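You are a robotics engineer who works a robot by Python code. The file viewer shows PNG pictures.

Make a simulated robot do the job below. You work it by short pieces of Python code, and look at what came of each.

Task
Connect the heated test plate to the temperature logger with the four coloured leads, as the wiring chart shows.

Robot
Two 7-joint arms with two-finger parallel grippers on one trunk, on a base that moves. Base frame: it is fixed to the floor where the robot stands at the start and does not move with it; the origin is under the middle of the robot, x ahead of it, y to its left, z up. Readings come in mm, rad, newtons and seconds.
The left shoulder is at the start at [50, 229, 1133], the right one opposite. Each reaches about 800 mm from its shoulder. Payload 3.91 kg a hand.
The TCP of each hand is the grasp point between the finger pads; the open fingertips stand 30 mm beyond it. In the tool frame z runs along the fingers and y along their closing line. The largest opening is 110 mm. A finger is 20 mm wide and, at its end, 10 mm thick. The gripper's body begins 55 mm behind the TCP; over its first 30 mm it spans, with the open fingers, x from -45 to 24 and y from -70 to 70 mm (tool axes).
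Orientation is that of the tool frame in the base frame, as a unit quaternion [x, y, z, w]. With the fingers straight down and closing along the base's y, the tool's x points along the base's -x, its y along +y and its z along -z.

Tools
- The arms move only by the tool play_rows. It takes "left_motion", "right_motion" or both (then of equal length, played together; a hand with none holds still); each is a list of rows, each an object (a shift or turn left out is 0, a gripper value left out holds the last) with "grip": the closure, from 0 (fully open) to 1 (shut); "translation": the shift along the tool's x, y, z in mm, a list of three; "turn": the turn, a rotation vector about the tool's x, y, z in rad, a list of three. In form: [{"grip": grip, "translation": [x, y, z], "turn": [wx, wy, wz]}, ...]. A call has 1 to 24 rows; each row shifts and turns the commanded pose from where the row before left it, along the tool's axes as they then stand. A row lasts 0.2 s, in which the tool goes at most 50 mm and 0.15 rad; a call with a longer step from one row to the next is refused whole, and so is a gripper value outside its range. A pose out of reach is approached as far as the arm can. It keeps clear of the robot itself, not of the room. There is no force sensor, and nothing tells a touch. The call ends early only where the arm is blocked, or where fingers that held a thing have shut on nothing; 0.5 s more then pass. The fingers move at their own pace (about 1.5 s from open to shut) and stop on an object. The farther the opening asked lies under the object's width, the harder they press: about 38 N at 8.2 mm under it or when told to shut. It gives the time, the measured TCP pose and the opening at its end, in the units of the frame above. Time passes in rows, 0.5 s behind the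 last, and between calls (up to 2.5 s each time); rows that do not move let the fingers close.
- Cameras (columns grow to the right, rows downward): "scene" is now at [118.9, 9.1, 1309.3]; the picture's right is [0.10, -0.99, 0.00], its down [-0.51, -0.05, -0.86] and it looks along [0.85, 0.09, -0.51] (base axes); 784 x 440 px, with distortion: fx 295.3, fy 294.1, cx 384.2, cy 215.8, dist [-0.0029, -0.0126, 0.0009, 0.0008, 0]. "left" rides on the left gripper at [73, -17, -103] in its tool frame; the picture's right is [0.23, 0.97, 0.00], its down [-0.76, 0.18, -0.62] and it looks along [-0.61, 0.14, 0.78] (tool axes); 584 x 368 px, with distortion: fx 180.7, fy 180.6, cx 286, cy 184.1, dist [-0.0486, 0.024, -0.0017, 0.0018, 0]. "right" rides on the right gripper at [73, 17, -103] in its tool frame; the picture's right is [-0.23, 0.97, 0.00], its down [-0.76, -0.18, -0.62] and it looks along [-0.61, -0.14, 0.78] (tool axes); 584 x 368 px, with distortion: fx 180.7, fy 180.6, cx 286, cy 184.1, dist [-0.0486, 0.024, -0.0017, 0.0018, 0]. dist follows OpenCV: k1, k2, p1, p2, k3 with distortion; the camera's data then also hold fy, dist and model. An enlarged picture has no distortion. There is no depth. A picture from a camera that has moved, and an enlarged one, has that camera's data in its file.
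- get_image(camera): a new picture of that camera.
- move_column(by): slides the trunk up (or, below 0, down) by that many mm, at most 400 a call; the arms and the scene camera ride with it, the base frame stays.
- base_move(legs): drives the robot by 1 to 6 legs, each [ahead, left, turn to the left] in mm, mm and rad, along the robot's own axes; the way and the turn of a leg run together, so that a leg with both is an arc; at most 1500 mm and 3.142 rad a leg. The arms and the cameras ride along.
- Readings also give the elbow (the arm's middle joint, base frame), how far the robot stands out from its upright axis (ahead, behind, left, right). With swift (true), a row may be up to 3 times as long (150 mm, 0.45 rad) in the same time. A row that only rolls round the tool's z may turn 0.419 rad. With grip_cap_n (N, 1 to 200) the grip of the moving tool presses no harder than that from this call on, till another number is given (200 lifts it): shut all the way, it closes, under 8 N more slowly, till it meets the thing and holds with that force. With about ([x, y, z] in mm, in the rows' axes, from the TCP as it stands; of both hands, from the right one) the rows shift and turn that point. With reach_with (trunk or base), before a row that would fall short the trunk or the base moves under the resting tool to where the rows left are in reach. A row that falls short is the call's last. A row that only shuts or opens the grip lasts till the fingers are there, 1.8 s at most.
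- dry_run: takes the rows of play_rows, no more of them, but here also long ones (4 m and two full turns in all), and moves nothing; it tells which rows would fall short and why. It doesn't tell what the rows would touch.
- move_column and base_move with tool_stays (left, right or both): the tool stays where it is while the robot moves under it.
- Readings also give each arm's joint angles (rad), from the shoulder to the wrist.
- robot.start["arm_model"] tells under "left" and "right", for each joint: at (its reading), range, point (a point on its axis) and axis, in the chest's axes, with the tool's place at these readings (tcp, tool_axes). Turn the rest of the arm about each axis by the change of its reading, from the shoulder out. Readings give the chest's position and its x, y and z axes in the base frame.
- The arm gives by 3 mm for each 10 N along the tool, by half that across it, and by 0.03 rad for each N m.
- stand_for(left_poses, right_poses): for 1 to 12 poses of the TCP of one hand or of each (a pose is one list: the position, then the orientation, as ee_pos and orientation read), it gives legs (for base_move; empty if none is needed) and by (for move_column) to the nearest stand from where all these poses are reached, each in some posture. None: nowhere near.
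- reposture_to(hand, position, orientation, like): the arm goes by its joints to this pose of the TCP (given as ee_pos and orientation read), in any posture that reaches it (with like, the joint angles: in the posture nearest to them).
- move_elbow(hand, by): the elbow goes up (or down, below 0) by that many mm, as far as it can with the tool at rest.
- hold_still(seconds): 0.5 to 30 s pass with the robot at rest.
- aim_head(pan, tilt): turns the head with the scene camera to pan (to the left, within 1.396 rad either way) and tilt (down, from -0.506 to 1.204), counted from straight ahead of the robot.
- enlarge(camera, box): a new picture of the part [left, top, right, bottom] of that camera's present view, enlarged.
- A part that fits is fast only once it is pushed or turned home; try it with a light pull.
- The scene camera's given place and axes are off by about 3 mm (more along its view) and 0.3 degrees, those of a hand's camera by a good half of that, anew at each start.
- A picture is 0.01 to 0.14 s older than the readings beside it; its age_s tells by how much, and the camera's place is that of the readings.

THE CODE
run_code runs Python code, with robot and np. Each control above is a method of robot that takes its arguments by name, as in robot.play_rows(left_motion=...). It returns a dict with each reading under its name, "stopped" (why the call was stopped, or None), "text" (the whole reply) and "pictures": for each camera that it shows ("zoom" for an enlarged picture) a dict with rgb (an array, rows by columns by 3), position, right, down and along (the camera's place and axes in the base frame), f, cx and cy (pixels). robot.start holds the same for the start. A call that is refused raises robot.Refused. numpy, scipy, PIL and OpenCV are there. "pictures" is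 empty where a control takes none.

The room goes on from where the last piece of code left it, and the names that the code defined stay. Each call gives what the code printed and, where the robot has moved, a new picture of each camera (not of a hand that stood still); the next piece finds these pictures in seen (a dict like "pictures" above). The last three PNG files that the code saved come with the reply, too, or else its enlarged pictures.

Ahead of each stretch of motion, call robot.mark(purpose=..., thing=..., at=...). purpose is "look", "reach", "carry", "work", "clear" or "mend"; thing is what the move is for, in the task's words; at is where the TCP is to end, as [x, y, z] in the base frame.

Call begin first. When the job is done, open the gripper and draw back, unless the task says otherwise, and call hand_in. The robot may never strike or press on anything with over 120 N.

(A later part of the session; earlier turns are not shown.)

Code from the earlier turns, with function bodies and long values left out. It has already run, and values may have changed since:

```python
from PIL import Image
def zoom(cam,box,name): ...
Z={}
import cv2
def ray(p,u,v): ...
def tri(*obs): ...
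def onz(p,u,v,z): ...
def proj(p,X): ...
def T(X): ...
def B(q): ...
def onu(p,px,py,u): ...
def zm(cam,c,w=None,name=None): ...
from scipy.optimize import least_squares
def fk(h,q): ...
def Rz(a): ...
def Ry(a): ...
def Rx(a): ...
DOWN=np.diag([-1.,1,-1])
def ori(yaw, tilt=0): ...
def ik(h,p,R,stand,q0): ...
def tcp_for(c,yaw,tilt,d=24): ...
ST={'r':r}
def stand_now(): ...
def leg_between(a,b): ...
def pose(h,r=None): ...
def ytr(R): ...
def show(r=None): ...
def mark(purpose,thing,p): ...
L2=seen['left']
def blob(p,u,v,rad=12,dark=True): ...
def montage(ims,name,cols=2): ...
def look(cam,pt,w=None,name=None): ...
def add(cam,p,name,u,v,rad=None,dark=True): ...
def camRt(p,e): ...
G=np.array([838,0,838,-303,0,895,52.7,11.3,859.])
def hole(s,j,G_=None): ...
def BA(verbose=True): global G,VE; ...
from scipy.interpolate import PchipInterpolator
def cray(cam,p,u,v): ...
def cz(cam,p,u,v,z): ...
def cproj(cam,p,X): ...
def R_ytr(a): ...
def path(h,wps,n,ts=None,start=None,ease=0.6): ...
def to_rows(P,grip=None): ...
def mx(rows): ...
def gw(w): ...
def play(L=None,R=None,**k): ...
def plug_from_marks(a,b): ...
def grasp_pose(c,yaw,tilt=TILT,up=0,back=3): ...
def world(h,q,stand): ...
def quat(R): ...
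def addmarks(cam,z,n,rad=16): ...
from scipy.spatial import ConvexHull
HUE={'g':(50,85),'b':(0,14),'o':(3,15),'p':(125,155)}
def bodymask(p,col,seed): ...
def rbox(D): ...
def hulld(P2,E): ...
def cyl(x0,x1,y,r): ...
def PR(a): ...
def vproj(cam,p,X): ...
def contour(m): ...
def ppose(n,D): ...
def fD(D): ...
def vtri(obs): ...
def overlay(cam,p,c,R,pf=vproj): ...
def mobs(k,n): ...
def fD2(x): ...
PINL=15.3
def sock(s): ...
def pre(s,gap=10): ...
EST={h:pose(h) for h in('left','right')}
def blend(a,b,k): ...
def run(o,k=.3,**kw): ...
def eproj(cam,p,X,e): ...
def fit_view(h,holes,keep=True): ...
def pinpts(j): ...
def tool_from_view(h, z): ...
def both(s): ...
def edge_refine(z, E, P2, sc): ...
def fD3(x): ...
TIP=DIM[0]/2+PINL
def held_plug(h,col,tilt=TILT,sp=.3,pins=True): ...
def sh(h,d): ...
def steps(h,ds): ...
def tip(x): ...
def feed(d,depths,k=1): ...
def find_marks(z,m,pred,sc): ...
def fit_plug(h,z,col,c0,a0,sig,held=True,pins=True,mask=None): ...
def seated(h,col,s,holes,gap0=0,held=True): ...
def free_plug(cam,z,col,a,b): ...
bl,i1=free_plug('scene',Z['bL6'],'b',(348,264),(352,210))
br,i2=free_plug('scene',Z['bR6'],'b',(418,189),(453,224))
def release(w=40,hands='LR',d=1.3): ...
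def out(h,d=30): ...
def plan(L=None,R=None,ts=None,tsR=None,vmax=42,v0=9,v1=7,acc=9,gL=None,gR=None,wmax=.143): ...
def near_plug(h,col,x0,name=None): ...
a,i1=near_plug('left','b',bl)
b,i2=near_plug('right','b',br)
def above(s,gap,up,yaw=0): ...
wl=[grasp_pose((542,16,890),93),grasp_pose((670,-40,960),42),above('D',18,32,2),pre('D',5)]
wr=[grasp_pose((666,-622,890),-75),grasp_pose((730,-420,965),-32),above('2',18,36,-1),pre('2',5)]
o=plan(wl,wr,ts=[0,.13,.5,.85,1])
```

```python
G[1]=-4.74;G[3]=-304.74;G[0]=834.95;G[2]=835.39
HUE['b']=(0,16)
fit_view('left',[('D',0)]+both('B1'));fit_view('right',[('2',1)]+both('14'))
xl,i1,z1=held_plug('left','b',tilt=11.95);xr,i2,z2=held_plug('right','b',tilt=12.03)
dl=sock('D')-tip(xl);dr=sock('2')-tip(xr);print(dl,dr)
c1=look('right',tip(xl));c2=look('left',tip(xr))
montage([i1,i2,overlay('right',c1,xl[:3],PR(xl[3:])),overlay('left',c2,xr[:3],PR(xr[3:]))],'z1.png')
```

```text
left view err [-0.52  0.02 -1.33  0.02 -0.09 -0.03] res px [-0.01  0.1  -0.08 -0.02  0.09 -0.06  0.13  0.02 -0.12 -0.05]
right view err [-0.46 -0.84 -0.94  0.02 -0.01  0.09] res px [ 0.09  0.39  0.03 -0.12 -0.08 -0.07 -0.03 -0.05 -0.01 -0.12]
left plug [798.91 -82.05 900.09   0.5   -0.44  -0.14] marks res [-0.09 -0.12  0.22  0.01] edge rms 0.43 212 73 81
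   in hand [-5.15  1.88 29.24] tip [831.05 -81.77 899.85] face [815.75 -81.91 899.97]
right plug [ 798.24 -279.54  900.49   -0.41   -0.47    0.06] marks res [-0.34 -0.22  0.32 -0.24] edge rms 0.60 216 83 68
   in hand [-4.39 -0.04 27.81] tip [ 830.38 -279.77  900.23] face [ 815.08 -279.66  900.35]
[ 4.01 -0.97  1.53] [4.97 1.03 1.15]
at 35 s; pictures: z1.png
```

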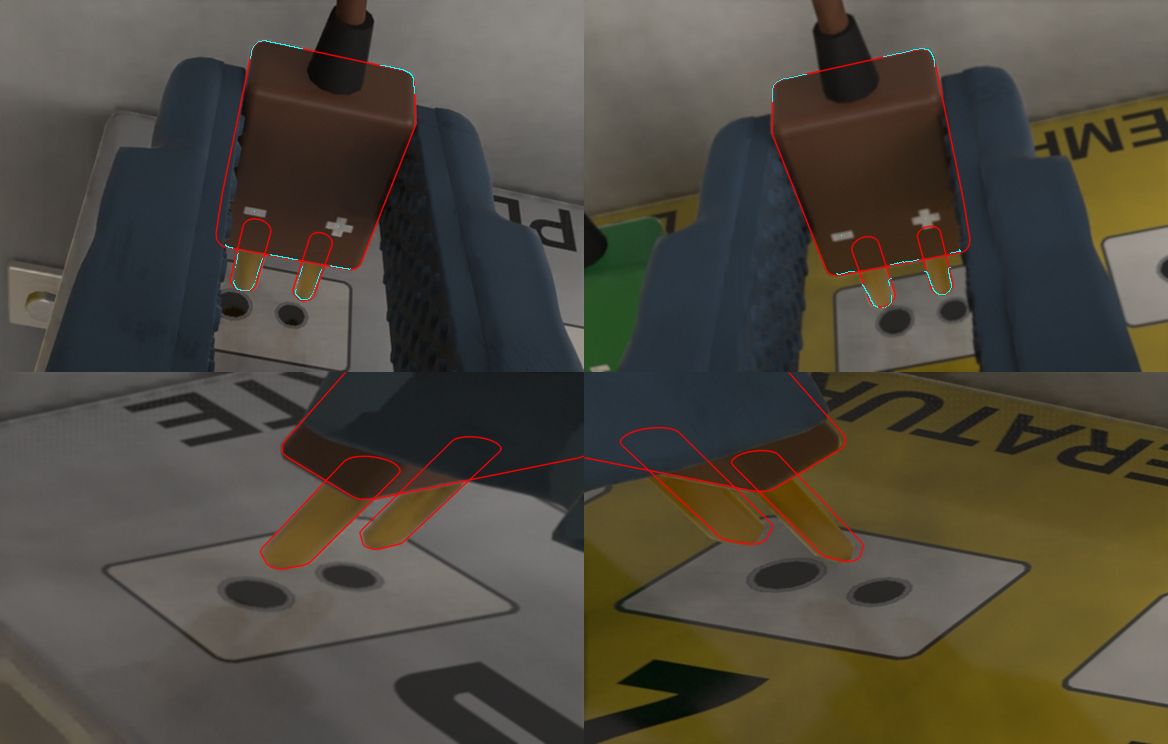

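```python
mark('work','brown plugs into D and 2',sh('left',dl+[15,0,0])[0])
run({'L':steps('left',feed(dl,[-.5,2,4.5])),'R':steps('right',feed(dr,[-.5,2,4.5]))},k=0)
fit_view('left',both('B1'),False);fit_view('right',both('14'),False)
xl,i1,z1=held_plug('left','b',pins=False);xr,i2,z2=held_plug('right','b',pins=False)
dl=sock('D')-tip(xl);dr=sock('2')-tip(xr);print(dl,dr)
montage([z1,z2,look('right',sock('D')),look('left',sock('2'))],'z1.png')
```

```text
t 36.6 stopped None stand [ 266.81 -131.57    0.02 1131.8 ]
  left [797.2  -83.62 926.7 ] [ 0.41 11.64 -0.03] w 23.9 q [ 1.6   0.34 -1.67  1.49 -1.73  1.41 -1.97]
  right [ 799.53 -277.86  927.2 ] [-0.28 11.73 -0.09] w 23.8 q [ 1.76  0.57 -1.89  1.62 -1.6   1.24 -2.09]
   left reading-aim [-0.51  0.25 -1.97]
   right reading-aim [ 0.36 -0.05 -1.13]
left view err [ 0.47 -0.31 -0.01  0.01 -0.01  0.01] res px [-0.01  0.    0.01 -0.01  0.03  0.06 -0.03 -0.06]
right view err [-1.02  0.04 -0.56  0.01 -0.    0.09] res px [ 0.04  0.01 -0.04  0.01 -0.03  0.07  0.02 -0.1 ]
left plug [807.05 -83.24 901.61   0.62  -0.46  -0.04] marks res [-0.09 -0.01  0.21  0.07] edge rms 0.55 213 0 0
   in hand [-4.94 -0.04 26.37] tip [839.19 -82.89 901.35] face [823.89 -83.05 901.47]
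right plug [ 807.25 -278.37  900.98   -0.63   -0.29   -0.17] marks res [-0.21  0.05  0.28  0.08] edge rms 0.54 220 0 0
   in hand [-2.79  0.46 27.69] tip [ 839.39 -278.72  900.82] face [ 824.09 -278.55  900.89]
[-4.12  0.15  0.02] [-4.04 -0.02  0.56]
at 37 s; pictures: scene, right, left, z1.png
```

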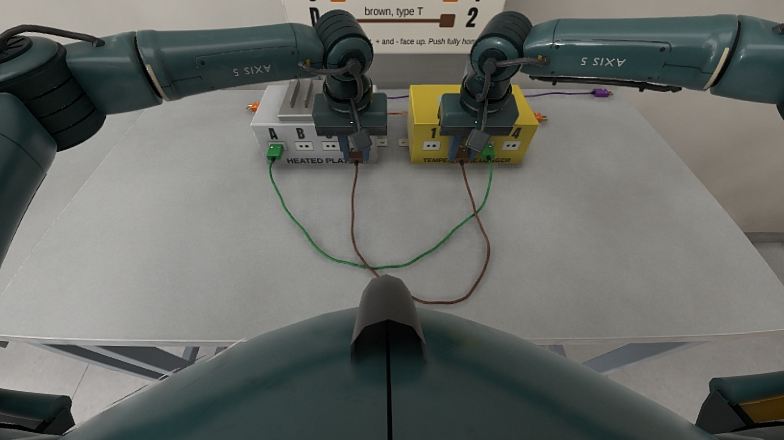

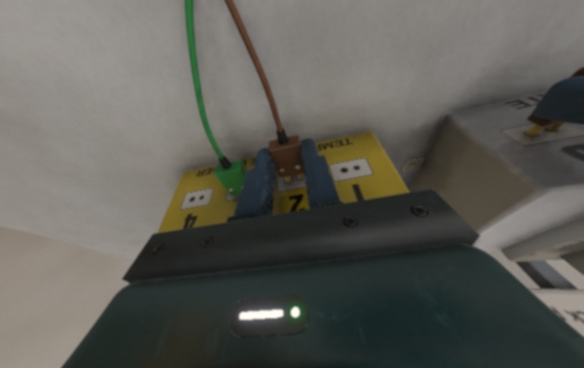

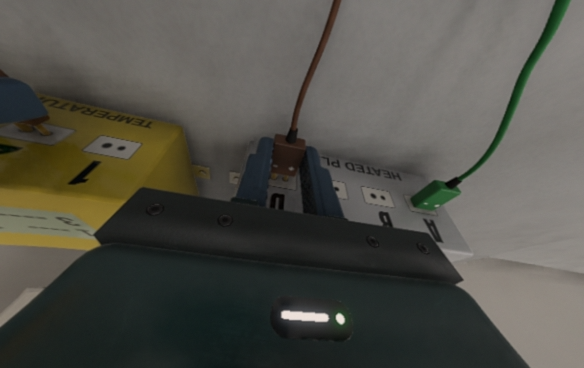

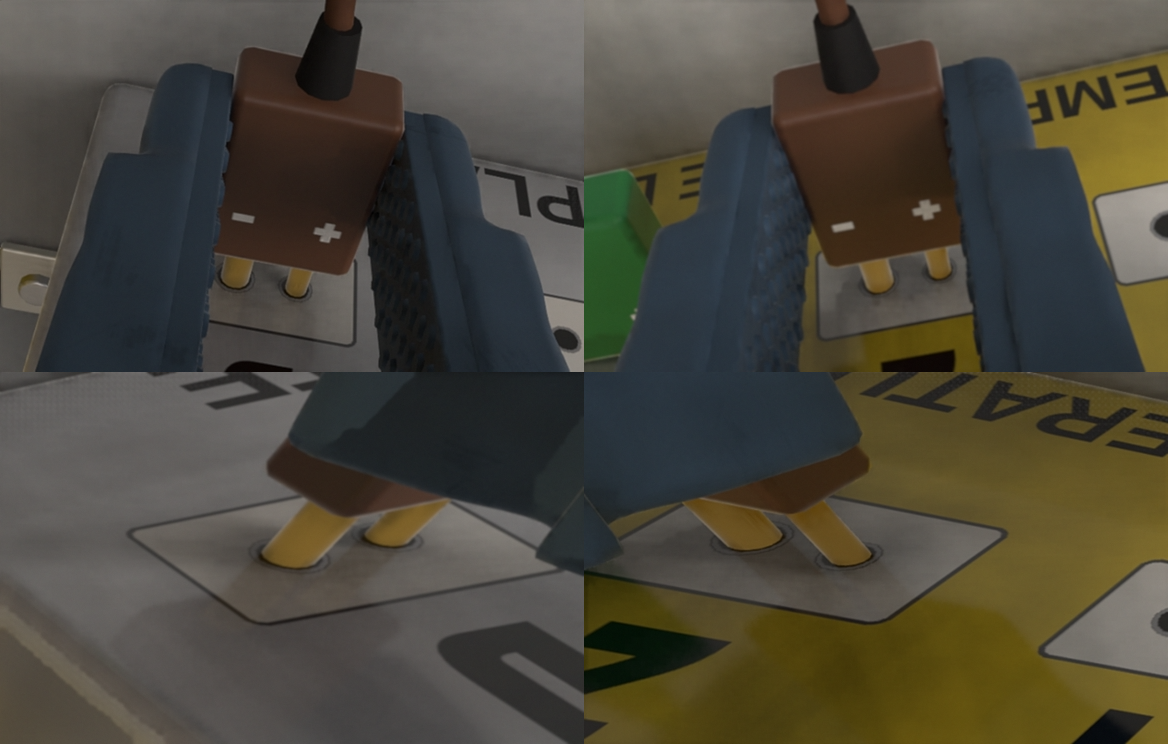

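```python
def home(rem): return [[e,0,0] for e in (rem*.27,rem*.6,rem*.95,rem+2.5,rem+4.6,rem+6.2)]
mark('work','brown plugs home in D and 2',sh('left',[11.5,0,0])[0])
run({'L':steps('left',home(PINL+dl[0])),'R':steps('right',home(PINL+dr[0]))},k=0)
a=seated('left','b','D',both('B1'));b=seated('right','b','2',both('14'))
if max(a[0],b[0])<-0.1:
    mark('work','light pull on the brown plugs',sh('left',[-7.6,0,0])[0])
    pull=[[e,0,0] for e in(-3.5,-6.2,-7.6)]
    run({'L':steps('left',pull),'R':steps('right',pull)},k=0)
    a=seated('left','b','D',both('B1'));b=seated('right','b','2',both('14'))
montage([a[2],b[2],look('right',sock('D')),look('left',sock('2'))],'z1.png')
```

```text
t 38.1 stopped None stand [ 266.81 -131.57    0.02 1132.3 ]
  left [808.18 -82.77 929.2 ] [ 0.25 10.74  0.19] w 23.9 q [ 1.59  0.31 -1.66  1.41 -1.71  1.41 -2.02]
  right [ 811.96 -277.68  927.6 ] [-0.29 10.92 -0.03] w 23.8 q [ 1.74  0.54 -1.88  1.54 -1.58  1.25 -2.14]
   left reading-aim [-6.91  1.1   0.53]
   right reading-aim [-4.67  0.13 -0.73]
left view err [ 1.7   0.11  0.12 -0.01  0.06 -0.01] res px [-0.04 -0.    0.05 -0.   -0.12  0.04  0.11 -0.04]
left plug [818.76 -83.05 901.4    0.18   0.09  -0.03] marks res [-0.05 -0.16  0.28  0.01] edge rms 0.94 252 0 0
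   == D gap -0.54 marks mrad [  29.03  -84.78  -59.29 -100.94]
right view err [-0.68 -0.99 -1.01  0.02 -0.03  0.13] res px [-0.05  0.04  0.06 -0.01 -0.02  0.05 -0.   -0.09]
right plug [ 818.9  -278.42  901.33   -0.44   -0.59    0.01] marks res [-0.34  0.02  0.4  -0.08] edge rms 0.61 210 0 0
   == 2 gap -0.39 marks mrad [ 64.29 -94.39 -23.69 -76.5 ]
t 39.0 stopped None stand [ 267.12 -131.6     0.02 1132.7 ]
  left [808.86 -83.19 929.4 ] [ 0.42 11.86 -0.08] w 23.9 q [ 1.59  0.33 -1.66  1.44 -1.73  1.4  -2.  ]
  right [ 811.61 -277.73  927.1 ] [-0.41 11.64  0.06] w 23.8 q [ 1.75  0.55 -1.88  1.57 -1.59  1.24 -2.12]
   left reading-aim [1.37 0.68 0.73]
   right reading-aim [ 2.58  0.07 -1.23]
left view err [ 0.38 -0.4  -0.25  0.    0.04 -0.04] res px [-0.06 -0.02  0.07  0.01 -0.13  0.07  0.12 -0.06]
left plug [818.4  -83.2  901.39   0.39   0.21  -0.06] marks res [-0.15  0.09  0.25  0.12] edge rms 0.91 245 0 0
   == D gap -0.18 marks mrad [  29.08  -84.87  -59.6  -101.  ]
right view err [-1.26 -0.9  -0.92  0.02  0.01  0.04] res px [ 0.06  0.08 -0.06 -0.08 -0.09  0.11  0.09 -0.11]
right plug [ 818.67 -278.35  901.33   -0.48   -0.45    0.04] marks res [-0.15  0.08  0.32  0.03] edge rms 0.54 207 0 0
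   == 2 gap -0.16 marks mrad [ 64.47 -94.11 -23.38 -76.22]
at 39 s; pictures: scene, right, left, z1.png
```

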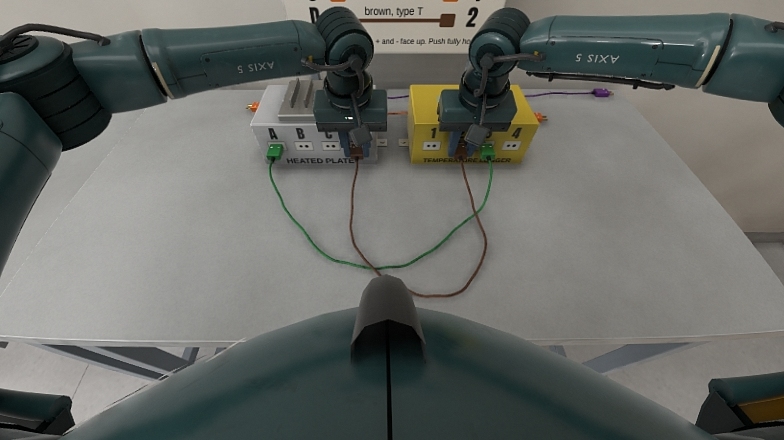

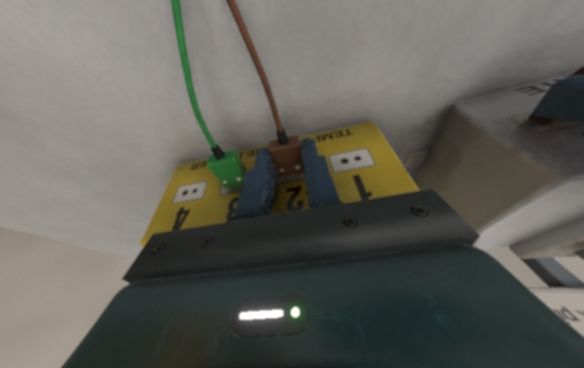

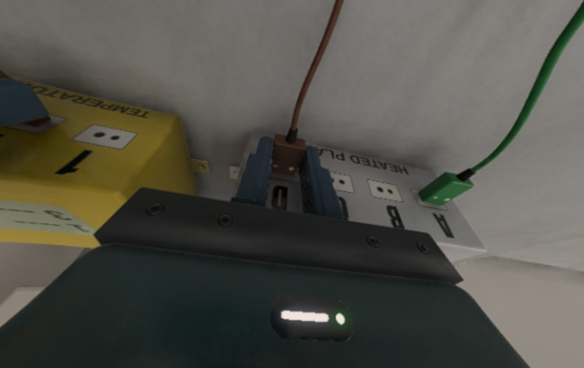

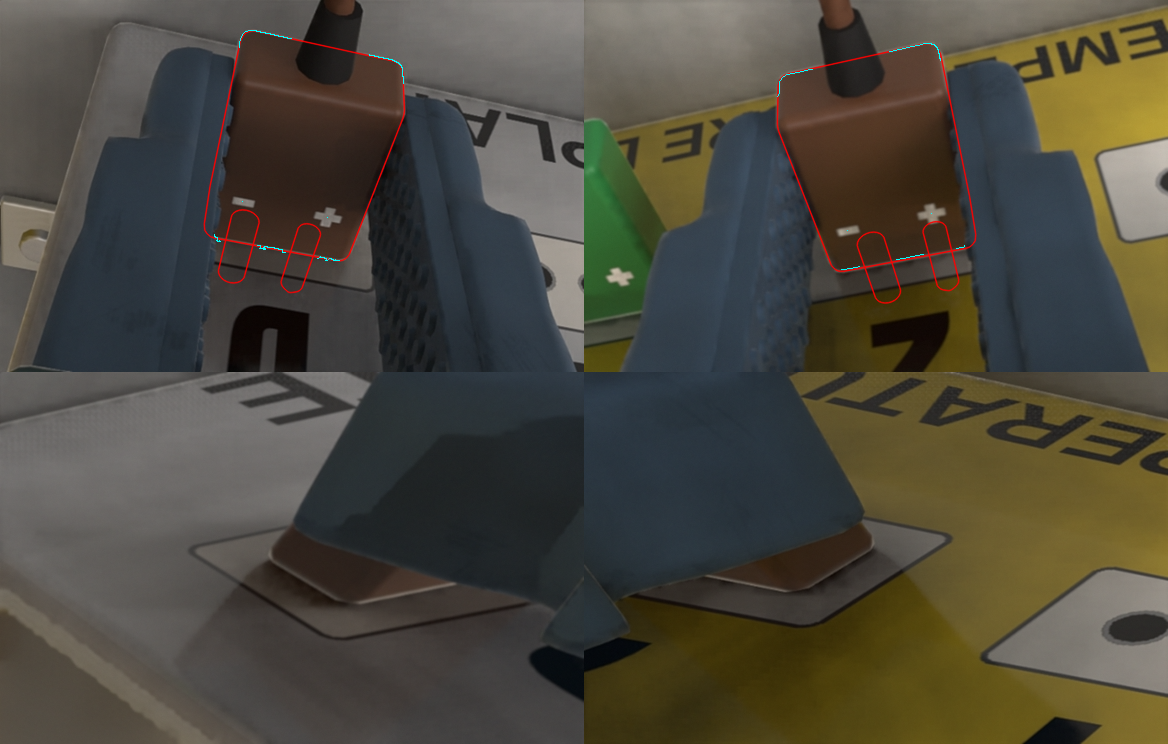

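```python
def vtri2(obs,x0=(1040,0,950)):
    s=least_squares(lambda X:np.concatenate([vproj(c,Z[k],X)-px for k,c,px in obs]),x0);return s.x,round(np.abs(s.fun).max(),1)
print('chart BR',vtri2([('chart','scene',(660,379)),('chartb','scene',(714,177)),('l2_c','left',(12,264))]))
print('chart BL',vtri2([('chart','scene',(214,428)),('chartb','scene',(76,178)),('r_c','right',(291,87))]))
print('dot',vtri2([('chart','scene',(635,362)),('chartb','scene',(681,147)),('l2_c','left',(33,315))]))
def cu(cam,p,a,b,u):
    o,d=cray(cam,p,a,b);return o+d*(u-o[0])/d[0]
for u in(1030,1040,1050,1060):
    print(u,'postR',[cu('scene',Z['chartb'],*a,u)[1].round() for a in[(637,182),(671,182)]],[cu('scene',Z['log6'],*a,u)[1].round() for a in[(305,20),(344,20)]],[cu('left',Z['l2_c'],*a,u)[1].round() for a in[(315,119),(403,131)]],[cu('right',Z['r2_a'],*a,u)[1].round() for a in[(321,250),(359,245)]])
print('log back',cz('right',Z['r2_a'],136,262,951.4),cz('scene',Z['log6'],516,42,951.4),'plate back',cz('scene',Z['plate6'],117,75,951.4),cz('right',Z['r2_b'],229,217,951.4))
print('fins',vtri2([('plate','scene',(341,89)),('r_p','right',(338,318)),('chartb','scene',(88,258))]),vtri2([('plate','scene',(341,148)),('r_p','right',(333,254)),('chartb','scene',(64,331))]))
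print('purple',[cz('right',Z[k],a,b,853.3)[:2] for k,a,b in[('r2_b',270,243),('r2_b',200,250),('r2_b',120,254),('r2_b',10,291),('r2_a',300,270),('r2_a',200,274),('r2_a',50,308)]],cz('right',Z['r2_b'],335,233,864.6))
print('orange',[cz('right',Z[k],a,b,853.3)[:2] for k,a,b in[('r2_b',190,149),('r2_b',70,181)]])
oL,i1=free_plug('scene',Z['oL'],'o',(345,237),(347,222))
Z['pR7']=look('scene',(1105,-705,858));Z['oR7']=look('scene',(990,-485,858))
montage([i1,Z['pR7'],Z['oR7'],Z['r2_a']],'z1.png')
print('table',[cz('scene',Z['pR'],*a,851.4) for a in[(535,122),(200,187),(780,283)]],cz('scene',seen['scene'],60,337,851.4),cz('scene',seen['scene'],700,334,851.4))
o_,_=cray('left',Z['body'],0,0);print(o_)
for n,a in {'grey nose':(466,185),'grey top':(583,60),'grey mid':(510,105),'dark':(460,230),'link pivot':(265,160),'plate':(326,160),'plate2':(218,101),'link top':(540,320),'chest edge':(505,372),'chest edge2':(583,312),'table edge':(218,101),'other pivot':(158,272)}.items():
    o_,d=cray('left',Z['body'],*a);print(n,d,[ (o_+d*(u-o_[0])/d[0]).round() for u in(400,300,200)])
```

```text
chart BR (array([1048.21, -369.32,  982.18]), np.float64(1.3))
chart BL (array([1045.45,   58.22,  983.57]), np.float64(2.2))
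dot (array([1045.86, -341.41, 1002.28]), np.float64(0.6))
1030 postR [np.float64(-313.0), np.float64(-336.0)] [np.float64(-313.0), np.float64(-336.0)] [np.float64(-317.0), np.float64(-284.0)] [np.float64(-335.0), np.float64(-313.0)]
1040 postR [np.float64(-316.0), np.float64(-339.0)] [np.float64(-316.0), np.float64(-339.0)] [np.float64(-328.0), np.float64(-294.0)] [np.float64(-338.0), np.float64(-315.0)]
1050 postR [np.float64(-319.0), np.float64(-342.0)] [np.float64(-319.0), np.float64(-342.0)] [np.float64(-338.0), np.float64(-303.0)] [np.float64(-340.0), np.float64(-318.0)]
1060 postR [np.float64(-322.0), np.float64(-345.0)] [np.float64(-322.0), np.float64(-346.0)] [np.float64(-349.0), np.float64(-313.0)] [np.float64(-343.0), np.float64(-320.0)]
log back [ 972.42 -415.16  951.4 ] [ 969.48 -416.28  951.4 ] plate back [969.46 107.92 951.4 ] [ 971.62 -116.58  951.4 ]
fins (array([946.45,  34.37, 979.51]), np.float64(0.6)) (array([869.19,  34.09, 978.21]), np.float64(1.3))
purple [array([1097.73,  -67.29]), array([1093.77, -108.88]), array([1085.74, -156.72]), array([1102.32, -226.88]), array([1102.95, -369.29]), array([1091.47, -433.13]), array([1100.05, -540.99])] [1086.33  -33.63  864.6 ]
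orange [array([1011.63, -111.86]), array([1019.57, -180.27])]
scene plug [1037.84  174.36  857.9    89.72    0.02    0.02] marks res [-0.11  0.71  0.08 -0.7 ] edge rms 0.56 190 0 3
table [array([1133.46, -775.76,  851.4 ]), array([1131.76, -541.78,  851.4 ]), array([ 882.32, -775.74,  851.4 ])] [494.14 311.01 851.4 ] [ 493.93 -569.97  851.4 ]
[567.21 -75.13 970.92]
grey nose [-0.79 -0.01 -0.61] [array([400., -78., 843.]), array([300., -80., 766.]), array([200., -81., 690.])]
grey top [-0.76 -0.14 -0.63] [array([ 400., -106.,  832.]), array([ 300., -124.,  750.]), array([ 200., -142.,  667.])]
grey mid [-0.76 -0.09 -0.64] [array([400., -95., 830.]), array([ 300., -106.,  746.]), array([ 200., -118.,  662.])]
dark [-0.82  0.02 -0.57] [array([400., -70., 854.]), array([300., -67., 784.]), array([200., -64., 714.])]
link pivot [-0.65  0.07 -0.75] [array([400., -56., 778.]), array([300., -45., 662.]), array([200., -34., 547.])]
plate [-0.7   0.04 -0.71] [array([400., -66., 801.]), array([300., -61., 699.]), array([200., -56., 597.])]
plate2 [-0.56  0.04 -0.83] [array([400., -62., 724.]), array([300., -54., 577.]), array([200., -46., 429.])]
link top [-0.89  0.05 -0.45] [array([400., -65., 886.]), array([300., -59., 835.]), array([200., -53., 784.])]
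chest edge [-0.9   0.11 -0.42] [array([400., -54., 893.]), array([300., -42., 847.]), array([200., -30., 801.])]
chest edge2 [-0.9   0.03 -0.44] [array([400., -70., 888.]), array([300., -67., 839.]), array([200., -64., 789.])]
table edge [-0.56  0.04 -0.83] [array([400., -62., 724.]), array([300., -54., 577.]), array([200., -46., 429.])]
other pivot [-0.64  0.28 -0.72] [array([400.,  -1., 782.]), array([300.,  43., 669.]), array([200.,  87., 557.])]
at 39 s; pictures: z1.png
```

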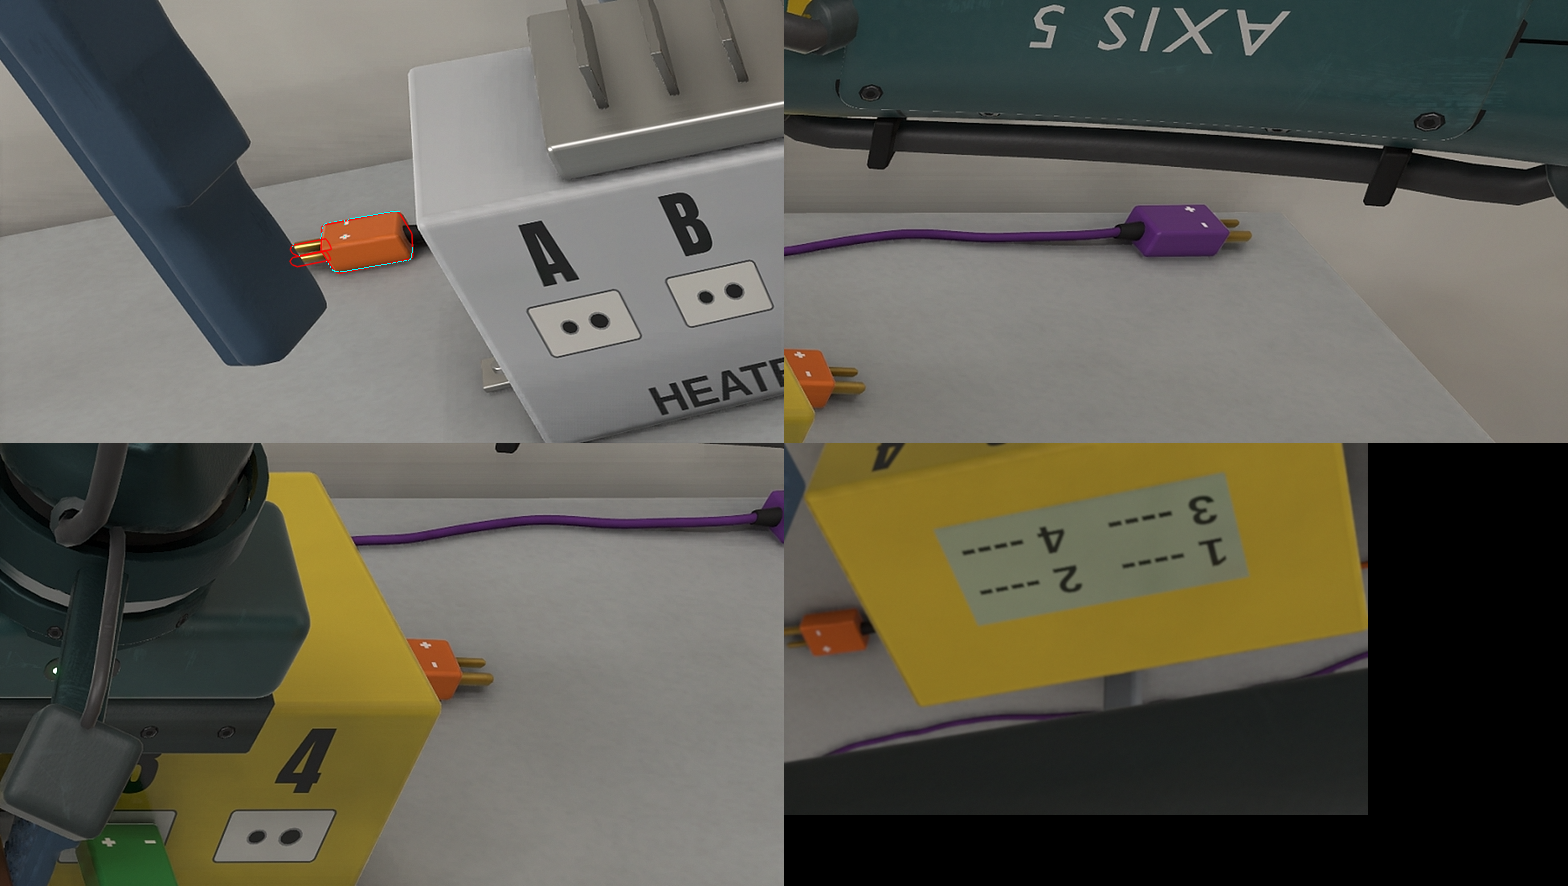

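```python
fit_view('scene',both('B'),False)
pR,i1=free_plug('scene',Z['pR7'],'p',(406,210),(418,226))
print(cz('scene',Z['oR7'],426,202,864.65),cz('scene',Z['oR7'],435,222,864.65))
oR,i2=free_plug('right',Z['r2_a'],'o',(43,206),(35,190))
Z['wall']=zm('scene',(760,240),name='z1.png')
import glob,os
print(sorted(os.listdir('.'))[-200:])
qs=np.array([1.6,0.3,-1.6,0.04,-1.6,1.4,0])
for e in(0.04,.1,.2,.3,.4,.5,.6,.8):
    qs[3]=e;P=fk('right',qs)[2];print(e,np.linalg.norm(P[5]-P[1]))
```

```text
scene view err [ 0.11 -0.19 -0.04  0.01  0.   -0.  ] res px [-0.01  0.03  0.01 -0.03]
scene plug [1106.5  -709.95  857.9   -88.65   -0.      0.  ] marks res [ 0.02  0.17 -0.09 -0.05] edge rms 0.32 278 14 43
[ 998.25 -500.08  864.65] [ 984.63 -499.3   864.65]
right plug [ 993.58 -494.22  857.9   -93.98    0.      0.01] marks res [-0.04 -0.02  0.08 -0.02] edge rms 0.29 165 31 25
['.link', '.mark', '.new', '.shown', 'now.json', 'pics', 'printed.txt', 'z1.png', 'z2.png', 'z3.png']
0.04 610.6296262710938
0.1 611.1917386167622
0.2 610.9065985952154
0.3 609.0949155226924
0.4 605.7612212967208
0.5 600.9138552168276
0.6 594.5649433332426
0.8 577.4297307557138
at 39 s; pictures: z1.png
```

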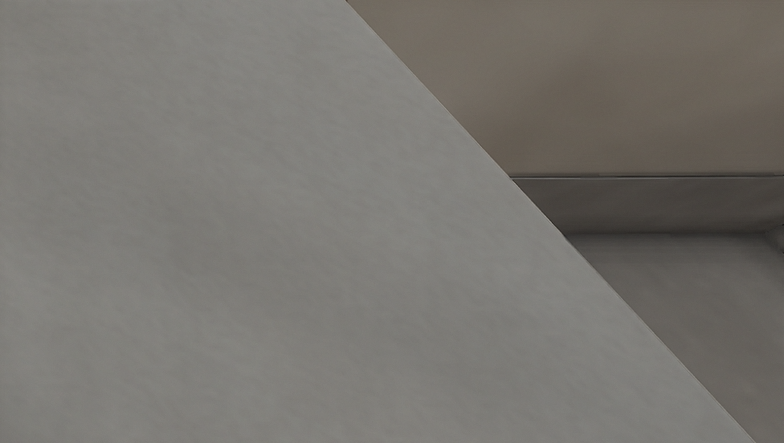

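```python
for a in[(580,235),(660,235),(750,234)]: print(cz('scene',Z['wall'],*a,0))
print(cu('scene',Z['wall'],660,177,1160))
print(sorted(os.listdir('pics')))
print('knee',tri((Z['r_base'],365,30),(Z['l_top'],196,26)))
for z in (0,200,400,500,600): print(z,onz(Z['r_base'],192,89,z),onz(Z['l_top'],220,31,z))
```

```text
0_left.png', '121_zoom.json', '121_zoom.png', '122_left.json', '122_left.png', '123_zoom.json', '123_zoom.png', '124_right.json', '124_right.png', '125_zoom.json', '125_zoom.png', '126_right.json', '126_right.png', '127_zoom.json', '127_zoom.png', '128_left.json', '128_left.png', '129_zoom.json', '129_zoom.png', '130_right.json', '130_right.png', '131_zoom.json', '131_zoom.png', '132_left.json', '132_left.png', '132_right.json', '132_right.png', '132_scene.json', '132_scene.png', '134_left.json', '134_left.png', '135_zoom.json', '135_zoom.png', '136_left.json', '136_left.png', '137_zoom.json', '137_zoom.png', '138_left.json', '138_left.png', '139_zoom.json', '139_zoom.png', '140_right.json', '140_right.png', '141_zoom.json', '141_zoom.png', '142_right.json', '142_right.png', '143_zoom.json', '143_zoom.png', '144_left.json', '144_left.png', '145_zoom.json', '145_zoom.png', '146_right.json', '146_right.png', '147_zoom.json', '147_zoom.png', '148_scene.json', '148_scene.png', '149_zoom.json', '149_zoom.png', '150_left.json', '150_left.png', '150_right.json', '150_right.png', '150_scene.json', '150_scene.png', '151_left.json', '151_left.png', '152_zoom.json', '152_zoom.png', '153_left.json', '153_left.png', '154_zoom.json', '154_zoom.png', '155_left.json', '155_left.png', '156_zoom.json', '156_zoom.png', '157_left.json', '157_left.png', '158_zoom.json', '158_zoom.png', '159_right.json', '159_right.png', '160_zoom.json', '160_zoom.png', '161_right.json', '161_right.png',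 '162_zoom.json', '162_zoom.png', '163_right.json', '163_right.png', '164_zoom.json', '164_zoom.png', '166_left.json', '166_left.png', '167_zoom.json', '167_zoom.png', '168_left.json', '168_left.png', '169_zoom.json', '169_zoom.png', '170_left.json', '170_left.png', '171_zoom.json', '171_zoom.png', '172_left.json', '172_left.png', '173_zoom.json', '173_zoom.png', '174_right.json', '174_right.png', '175_zoom.json', '175_zoom.png', '176_right.json', '176_right.png', '177_zoom.json', '177_zoom.png', '178_right.json', '178_right.png', '179_zoom.json', '179_zoom.png', '180_scene.json', '180_scene.png', '181_zoom.json', '181_zoom.png', '182_left.json', '182_left.png', '182_right.json', '182_right.png', '182_scene.json', '182_scene.png', '184_left.json', '184_left.png', '185_zoom.json', '185_zoom.png', '186_left.json', '186_left.png', '187_zoom.json', '187_zoom.png', '188_left.json', '188_left.png', '189_zoom.json', '189_zoom.png', '190_left.json', '190_left.png', '191_zoom.json', '191_zoom.png', '192_right.json', '192_right.png', '193_zoom.json', '193_zoom.png', '194_right.json', '194_right.png', '195_zoom.json', '195_zoom.png', '196_right.json', '196_right.png', '197_zoom.json', '197_zoom.png', '198_scene.json', '198_scene.png', '199_zoom.json', '199_zoom.png', '200_left.json', '200_left.png', '200_right.json', '200_right.png', '200_scene.json', '200_scene.png', '201_right.json', '201_right.png', '202_zoom.json', '202_zoom.png', '203_right.json', '203_right.png', '204_zoom.json', '204_zoom.png', '205_right.json', '205_right.png', '206_zoom.json', '206_zoom.png', '208_left.json', '208_left.png', '209_zoom.json', '209_zoom.png', '210_left.json', '210_left.png', '211_zoom.json', '211_zoom.png', '212_left.json', '212_left.png', '213_zoom.json', '213_zoom.png', '214_left.json', '214_left.png',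 '215_zoom.json', '215_zoom.png', '216_right.json', '216_right.png', '217_zoom.json', '217_zoom.png', '218_right.json', '218_right.png', '219_zoom.json', '219_zoom.png', '220_right.json', '220_right.png', '221_zoom.json', '221_zoom.png', '222_scene.json', '222_scene.png', '223_zoom.json', '223_zoom.png', '224_scene.json', '224_scene.png', '225_zoom.json', '225_zoom.png', '226_left.json', '226_left.png', '226_right.json', '226_right.png', '226_scene.json', '226_scene.png', '227_scene.json', '227_scene.png', '228_zoom.json', '228_zoom.png', '229_scene.json', '229_scene.png', '230_zoom.json', '230_zoom.png', '231_scene.json', '231_scene.png', '232_zoom.json', '232_zoom.png', '235_left.json', '235_left.png', '235_right.json', '235_right.png', '235_scene.json', '235_scene.png', '237_left.json', '237_left.png', '237_right.json', '237_right.png', '237_scene.json', '237_scene.png', '238_left.json', '238_left.png', '239_zoom.json', '239_zoom.png', '240_left.json', '240_left.png', '241_zoom.json', '241_zoom.png', '242_left.json', '242_left.png', '243_zoom.json', '243_zoom.png', '244_right.json', '244_right.png', '245_zoom.json', '245_zoom.png', '246_right.json', '246_right.png', '247_zoom.json', '247_zoom.png', '248_right.json', '248_right.png', '249_zoom.json', '249_zoom.png', '251_left.json', '251_left.png', '252_zoom.json', '252_zoom.png', '253_right.json', '253_right.png', '254_zoom.json', '254_zoom.png', '255_left.json', '255_left.png', '255_right.json', '255_right.png', '255_scene.json', '255_scene.png', '256_zoom.json', '256_zoom.png', '259_left.json', '259_left.png', '260_zoom.json', '260_zoom.png', '261_right.json', '261_right.png', '262_zoom.json', '262_zoom.png', '263_left.json', '263_left.png', '263_right.json', '263_right.png', '263_scene.json', '263_scene.png', '264_left.json',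 '264_left.png', '265_zoom.json', '265_zoom.png', '266_left.json', '266_left.png', '267_zoom.json', '267_zoom.png', '268_left.json', '268_left.png', '269_zoom.json', '269_zoom.png', '270_right.json', '270_right.png', '271_zoom.json', '271_zoom.png', '272_right.json', '272_right.png', '273_zoom.json', '273_zoom.png', '274_right.json', '274_right.png', '275_zoom.json', '275_zoom.png', '276_left.json', '276_left.png', '277_zoom.json', '277_zoom.png', '278_right.json', '278_right.png', '279_zoom.json', '279_zoom.png', '280_right.json', '280_right.png', '281_zoom.json', '281_zoom.png', '282_left.json', '282_left.png', '283_zoom.json', '283_zoom.png', '285_left.json', '285_left.png', '286_zoom.json', '286_zoom.png', '287_left.json', '287_left.png', '288_zoom.json', '288_zoom.png', '289_right.json', '289_right.png', '290_zoom.json', '290_zoom.png', '291_right.json', '291_right.png', '292_zoom.json', '292_zoom.png', '293_left.json', '293_left.png', '294_zoom.json', '294_zoom.png', '295_right.json', '295_right.png', '296_zoom.json', '296_zoom.png', '297_right.json', '297_right.png', '298_zoom.json', '298_zoom.png', '299_left.json', '299_left.png', '300_zoom.json', '300_zoom.png', '301_left.json', '301_left.png', '301_right.json', '301_right.png', '301_scene.json', '301_scene.png', '303_left.json', '303_left.png', '304_zoom.json', '304_zoom.png', '305_left.json', '305_left.png', '306_zoom.json', '306_zoom.png', '307_left.json', '307_left.png', '308_zoom.json', '308_zoom.png', '309_right.json', '309_right.png', '310_zoom.json', '310_zoom.png', '311_right.json', '311_right.png', '312_zoom.json', '312_zoom.png', '313_right.json', '313_right.png', '314_zoom.json', '314_zoom.png', '316_left.json', '316_left.png', '317_zoom.json', '317_zoom.png', '318_left.json', '318_left.png', '319_zoom.json',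 '319_zoom.png', '320_left.json', '320_left.png', '321_zoom.json', '321_zoom.png', '322_right.json', '322_right.png', '323_zoom.json', '323_zoom.png', '324_right.json', '324_right.png', '325_zoom.json', '325_zoom.png', '326_right.json', '326_right.png', '327_zoom.json', '327_zoom.png', '328_right.json', '328_right.png', '329_zoom.json', '329_zoom.png', '330_left.json', '330_left.png', '331_zoom.json', '331_zoom.png', '332_left.json', '332_left.png', '332_right.json', '332_right.png', '332_scene.json', '332_scene.png', '333_scene.json', '333_scene.png', '334_zoom.json', '334_zoom.png', '335_scene.json', '335_scene.png', '336_zoom.json', '336_zoom.png', '337_scene.json', '337_scene.png', '338_zoom.json', '338_zoom.png', '339_zoom.json', '339_zoom.png']
knee (array([201.73,  99.15, 451.34]), [2.36, 2.36])
0 [ 129.76 -177.93    0.  ] [135.48  66.97   0.  ]
200 [ 160.41 -162.91  200.  ] [163.98 102.48 200.  ]
400 [ 191.07 -147.9   400.  ] [192.49 137.99 400.  ]
500 [ 206.4 -140.4  500. ] [206.74 155.74 500.  ]
600 [ 221.73 -132.89  600.  ] [220.99 173.5  600.  ]
at 39 s; pictures: none, as the robot has not moved
```

```python
for a in[(580,235),(660,235),(750,234)]: print(cz('scene',Z['wall'],*a,0))
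print(cu('scene',Z['wall'],660,177,1160))
im=Image.open('pics/259_left.png').crop((360,0,584,260)).resize((896,1040),Image.LANCZOS);Image.fromarray((255*(np.array(im)/255.)**.6).astype(np.uint8)).save('z1.png')
Lb=dict(L2);Lb.update({k:Z['body'][k] for k in('position','right','down','along')})
for a in [(520,200),(545,228),(583,228),(583,150),(535,100),(583,50),(480,170),(500,215),(430,70),(385,122)]:
    o_,d=ray(Lb,*a);o_,d=T(o_),T(d);print(a,d,[(o_+d*(u-o_[0])/d[0]).round() for u in(400,300,200)])
```

```text
[ 1164.79 -2092.12     0.  ]
[ 1164.46 -2171.65     0.  ]
[ 1165.26 -2262.15     0.  ]
[ 1160.   -2048.73   109.67]
(520, 200) [-0.9   0.2  -0.38] [array([400., -42., 900.]), array([300., -20., 858.]), array([200.,   2., 816.])]
(545, 228) [-0.93  0.21 -0.29] [array([400., -40., 918.]), array([300., -17., 887.]), array([200.,   5., 855.])]
(583, 228) [-0.95  0.16 -0.28] [array([400., -49., 921.]), array([300., -32., 892.]), array([200., -14., 862.])]
(583, 150) [-0.89  0.03 -0.45] [array([400., -71., 886.]), array([300., -68., 836.]), array([200., -64., 785.])]
(535, 100) [-0.8  -0.01 -0.6 ] [array([400., -81., 845.]), array([300., -82., 770.]), array([200., -84., 694.])]
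(583, 50) [-0.77 -0.11 -0.63] [array([ 400., -103.,  832.]), array([ 300., -117.,  750.]), array([ 200., -132.,  667.])]
(480, 170) [-0.84  0.2  -0.5 ] [array([400., -38., 870.]), array([300., -14., 810.]), array([200.,  10., 750.])]
(500, 215) [-0.9   0.26 -0.35] [array([400., -30., 905.]), array([300.,  -1., 865.]), array([200.,  28., 826.])]
(430, 70) [-0.58  0.05 -0.81] [array([400., -65., 736.]), array([300., -57., 597.]), array([200., -49., 457.])]
(385, 122) [-0.56  0.28 -0.78] [array([400.,   4., 739.]), array([300.,  53., 601.]), array([200., 102., 462.])]
at 39 s; pictures: z1.png
```

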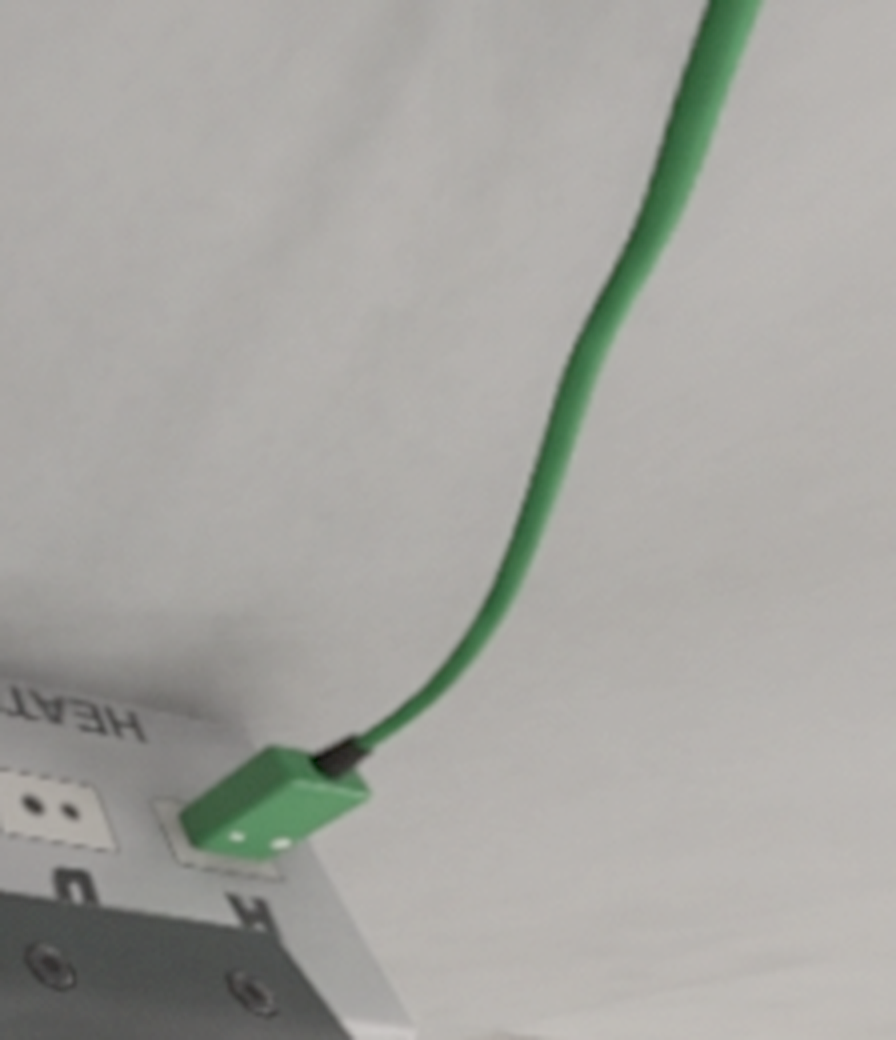

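```python
def boxpts(lo,hi,n=5):
    g=np.stack(np.meshgrid(*[np.linspace(a,b,n) for a,b in zip(lo,hi)]),-1).reshape(-1,3);return g
def campts(h,n=4):
    s=-1 if h=='left' else 1
    c=np.array([73,17*s,-103.]);A=np.array([[-.23*s,.97,0],[-.76,-.18*s,-.62],[-.61,-.14*s,.78]])
    return c+boxpts([-22,-22,-26],[22,22,1],n)@A
def handpts(h,w):
    F=np.r_[boxpts([-9,w/2,0],[9,w/2+8,30],3),boxpts([-10,w/2,-55],[10,w/2+16,5],3)]
    return {'fing':np.r_[F,F*[1,-1,1]],'body':boxpts([-45,-72,-125],[24,72,-55],7),'cam':campts(h),'wrist':boxpts([-48,-48,-245],[48,48,-125],4)}
OB={'plate':([835,-119,851],[972,110,951.5]),'slab':([843,-66,951],[964,56,966]),'fins':([868,-46,951],[947,37,980]),'logger':([835,-419,851],[972,-190,951.5]),
'chart':([1044,-371,980],[1054,60,1295]),'postR':([1050,-342,851],[1070,-322,1295]),'postL':([1050,12,851],[1070,32,1295]),'wall':([1175,-3000,0],[1300,3000,3000]),'table':([494,-776,800],[1133,1500,851.4])}
def clear(h,p,R,w,lim=25):
    o=[]
    for k,X in handpts(h,w).items():
        X=X@R.T+p
        for n,(lo,hi) in OB.items():
            d=np.maximum(np.array(lo)-X,X-np.array(hi));dd=np.where(d.max(1)>0,np.linalg.norm(np.maximum(d,0),axis=1),d.max(1)).min()
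            if dd<lim: o.append((k,n,round(float(dd),1)))
    return o
def clear_path(w,lim=20):
    for k,Y in ST['path'].items():
        h='left' if k=='L' else 'right';m={}
        for i,y in enumerate(Y):
            for a,b,d in clear(h,y[:3],R_ytr(y[3:]),w,lim):
                if d<m.get((a,b),(1e9,))[0]: m[(a,b)]=(d,i)
        print(h,m)
def gp(c,yaw,tilt,roll,back=3):
    R=Rz(yaw)@Rx(roll)@Ry(-tilt)@DOWN;return np.array(c,float)-Rz(yaw)@[back,0,0]-R[:,2]*26.5,R
z=look('scene',(740,-180,990),w=200);im=z['rgb'].copy()
for h in('left','right'):
    p,R=pose(h)
    for k,X in handpts(h,24).items():
        q=vproj('scene',z,X@R.T+p);cv2.polylines(im,[np.int32(q[ConvexHull(q).vertices])],True,(255,0,0),1)
Image.fromarray(im).save('z1.png')
gl=gp(oL[:3]+[-3,0,2.5],80,4,-12,4);gr=gp(oR[:3]+[-2,0,2.5],-96,2,12,3)
print(clear('left',*gl,42),clear('right',*gr,42))
def qnow(h): return np.array(ST['r'][h+'_joint angles'])
for st in[(335,-150,-5,1132),(345,-145,-5,1132),(350,-135,-3,1132)]:
    for h,g in(('left',gl),('right',gr)):
        q,e=ik(h,*g,st,qnow(h));print(st,h,q,round(e,1),np.linalg.norm(np.diff(fk(h,q)[2][[1,5]],axis=0)))
r_=robot.stand_for(left_poses=[list(map(float,B(gl[0])))+quat(gl[1])],right_poses=[list(map(float,B(gr[0])))+quat(gr[1])]);print(r_['text'])
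```

```text
[('fing', 'table', -1.1), ('cam', 'chart', 11.0)] [('fing', 'table', -0.8), ('cam', 'logger', 19.2)]
(335, -150, -5, 1132) left [ 1.47  0.55 -1.58  0.63 -1.64  1.25 -1.55] 0.0 592.519415858595
(335, -150, -5, 1132) right [ 1.54  0.37 -1.82  0.61 -1.46  1.21 -1.3 ] 0.0 594.041093958285
(345, -145, -5, 1132) left [ 1.47  0.6  -1.59  0.75 -1.66  1.25 -1.48] 0.0 581.9452822925166
(345, -145, -5, 1132) right [ 1.56  0.43 -1.84  0.72 -1.47  1.19 -1.25] 0.0 585.0808415245143
(350, -135, -3, 1132) left [ 1.47  0.54 -1.59  0.74 -1.66  1.26 -1.46] 0.0 583.098385784149
(350, -135, -3, 1132) right [ 1.58  0.54 -1.86  0.83 -1.48  1.18 -1.21] 0.0 574.3529589017394
legs: None
by: None
at 39 s; pictures: scene, z1.png
```

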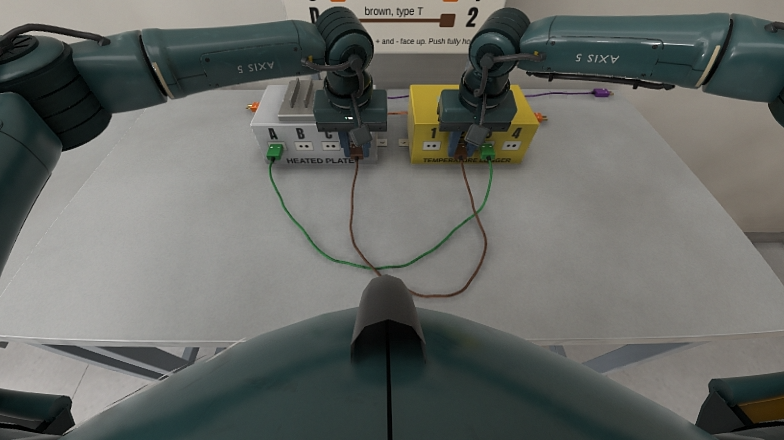

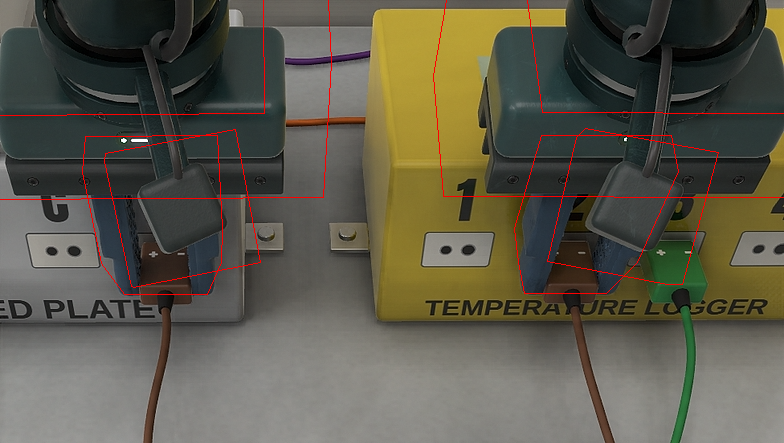

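```python
def campts(h,n=4):
    s=-1 if h=='left' else 1
    c=np.array([73,17*s,-103.]);A=np.array([[-.23*s,.97,0],[-.76,-.18*s,-.62],[-.61,-.14*s,.78]])
    return c+boxpts([-14,-14,-26],[14,14,1],n)@A
def handpts(h,w):
    F=np.r_[boxpts([-9,w/2,0],[9,w/2+7,30],3),boxpts([-10,w/2,-55],[10,w/2+15,5],3)];y=max(54,w/2+15)
    return {'fing':np.r_[F,F*[1,-1,1]],'body':boxpts([-45,-y,-125],[24,y,-55],7),'cam':campts(h),'wrist':boxpts([-48,-48,-245],[48,48,-125],4)}
def ask(l=None,r=None):
    a={}
    if l: a['left_poses']=[list(map(float,B(l[0])))+quat(l[1])]
    if r: a['right_poses']=[list(map(float,B(r[0])))+quat(r[1])]
    o=robot.stand_for(**a);s=np.array(stand_now()[:3])
    for a_,l_,th in o['legs'] or []:
        Vm=np.eye(2) if abs(th)<1e-4 else np.array([[np.sin(th),-(1-np.cos(th))],[1-np.cos(th),np.sin(th)]])/th
        s=s+np.r_[Rz(s[2])[:2,:2]@Vm@[a_,l_],np.degrees(th)]
    return o['legs'],o['by'],s
print('L',ask(l=gl));print('R',ask(r=gr))
for d in(20,40,60,80,100): print(d,ask((gl[0]-[d,0,0],gl[1]),(gr[0]-[d,0,0],gr[1])))
print('pR',ask(r=gp(pR[:3],-88,12,12)))
```

```text
L ([[0.0, 150.0, 0.0], [0.0, 0.0, -1.047]], 0.0, array([267.06,  18.4 , -59.97]))
R ([[0.0, -150.0, 0.0], [0.0, 0.0, 1.047]], 0.0, array([ 267.18, -281.6 ,   60.01]))
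20 ([[75.0, 0.0, 0.0]], 0.0, array([ 342.12, -131.57,    0.02]))
40 ([[75.0, 0.0, 0.0]], 0.0, array([ 342.12, -131.57,    0.02]))
60 ([[75.0, 0.0, 0.0]], 0.0, array([ 342.12, -131.57,    0.02]))
80 ([[75.0, 0.0, 0.0]], 0.0, array([ 342.12, -131.57,    0.02]))
100 ([[75.0, 0.0, 0.0]], 0.0, array([ 342.12, -131.57,    0.02]))
pR ([[300.0, -975.0, 0.0], [0.0, 0.0, 1.571]], 0.0, array([  567.52, -1106.48,    90.04]))
at 39 s; pictures: scene
```

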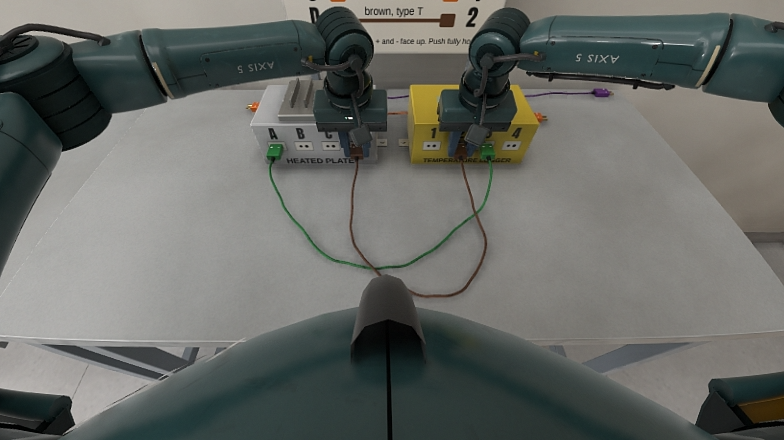

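```python
def ride(g,a,b):
    M=Rz(b[2]-a[2]);return np.array([b[0],b[1],0])+M@(g[0]-[a[0],a[1],0]),M@g[1]
S_O=(340,-143,-5)
mark('clear','brown plugs',out('left')[0]);release(38,d=1.5)
a=seated('left','b','D',both('B1'),held=False);b=seated('right','b','2',[('1',0)]+both('4'),held=False)
s0=stand_now()
tl=ride(gp((945,195,1040),35,8,0),S_O,s0);tr=ride(gp((925,-490,1030),-35,8,0),S_O,s0);print(tl[0],tr[0])
o=plan([out('left',32),gp((808,60,1010),15,10,0),tl],[out('right',32),gp((830,-350,1000),-12,10,0),tr],ts=[0,.16,.55,1]);clear_path(38)
```

```text
t 39.8 stopped None stand [ 266.81 -131.57    0.02 1131.7 ]
  left [809.34 -82.64 928.8 ] [ 0.42 11.86 -0.08] w 37.8 q [ 1.59  0.33 -1.66  1.44 -1.73  1.4  -2.  ]
  right [ 811.04 -276.59  929.5 ] [ 0.06 11.89  0.07] w 37.8 q [ 1.75  0.55 -1.88  1.56 -1.59  1.24 -2.12]
   left reading-aim [0.35 1.23 0.13]
   right reading-aim [0.51 1.22 1.17]
left view err [ 0.39  0.32  0.21  0.    0.07 -0.12] res px [-0.07 -0.03  0.09  0.   -0.19  0.09  0.17 -0.07]
left plug [818.42 -83.07 901.34   0.75   0.12   0.64] marks res [ 0.12  0.37  0.49 -0.08] edge rms 1.03 730 0 0
   == D gap -0.20 marks mrad [  30.56  -88.22  -58.53 -104.35]
right view err [-1.79 -0.52 -0.78  0.01 -0.03  0.04] res px [ 0.    0.01  0.03  0.07 -0.03 -0.08]
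right plug [ 818.72 -278.5   901.2    -1.05   -0.72   -1.14] marks res [-0.25 -0.04 -0.16  0.43] edge rms 1.16 651 0 0
   == 2 gap -0.21 marks mrad [  57.87 -105.28  -28.85  -87.45]
[ 834.76  253.81 1066.24] [ 874.15 -422.66 1056.24]
rows 15 [(np.float64(39.7), np.float64(0.082)), (np.float64(23.6), np.float64(0.06))]
left {('fing', 'plate'): (11.0, 0)}
right {('fing', 'logger'): (9.4, 0)}
at 40 s; pictures: scene, right, left, 361_zoom.png, 363_zoom.png, 365_zoom.png
```

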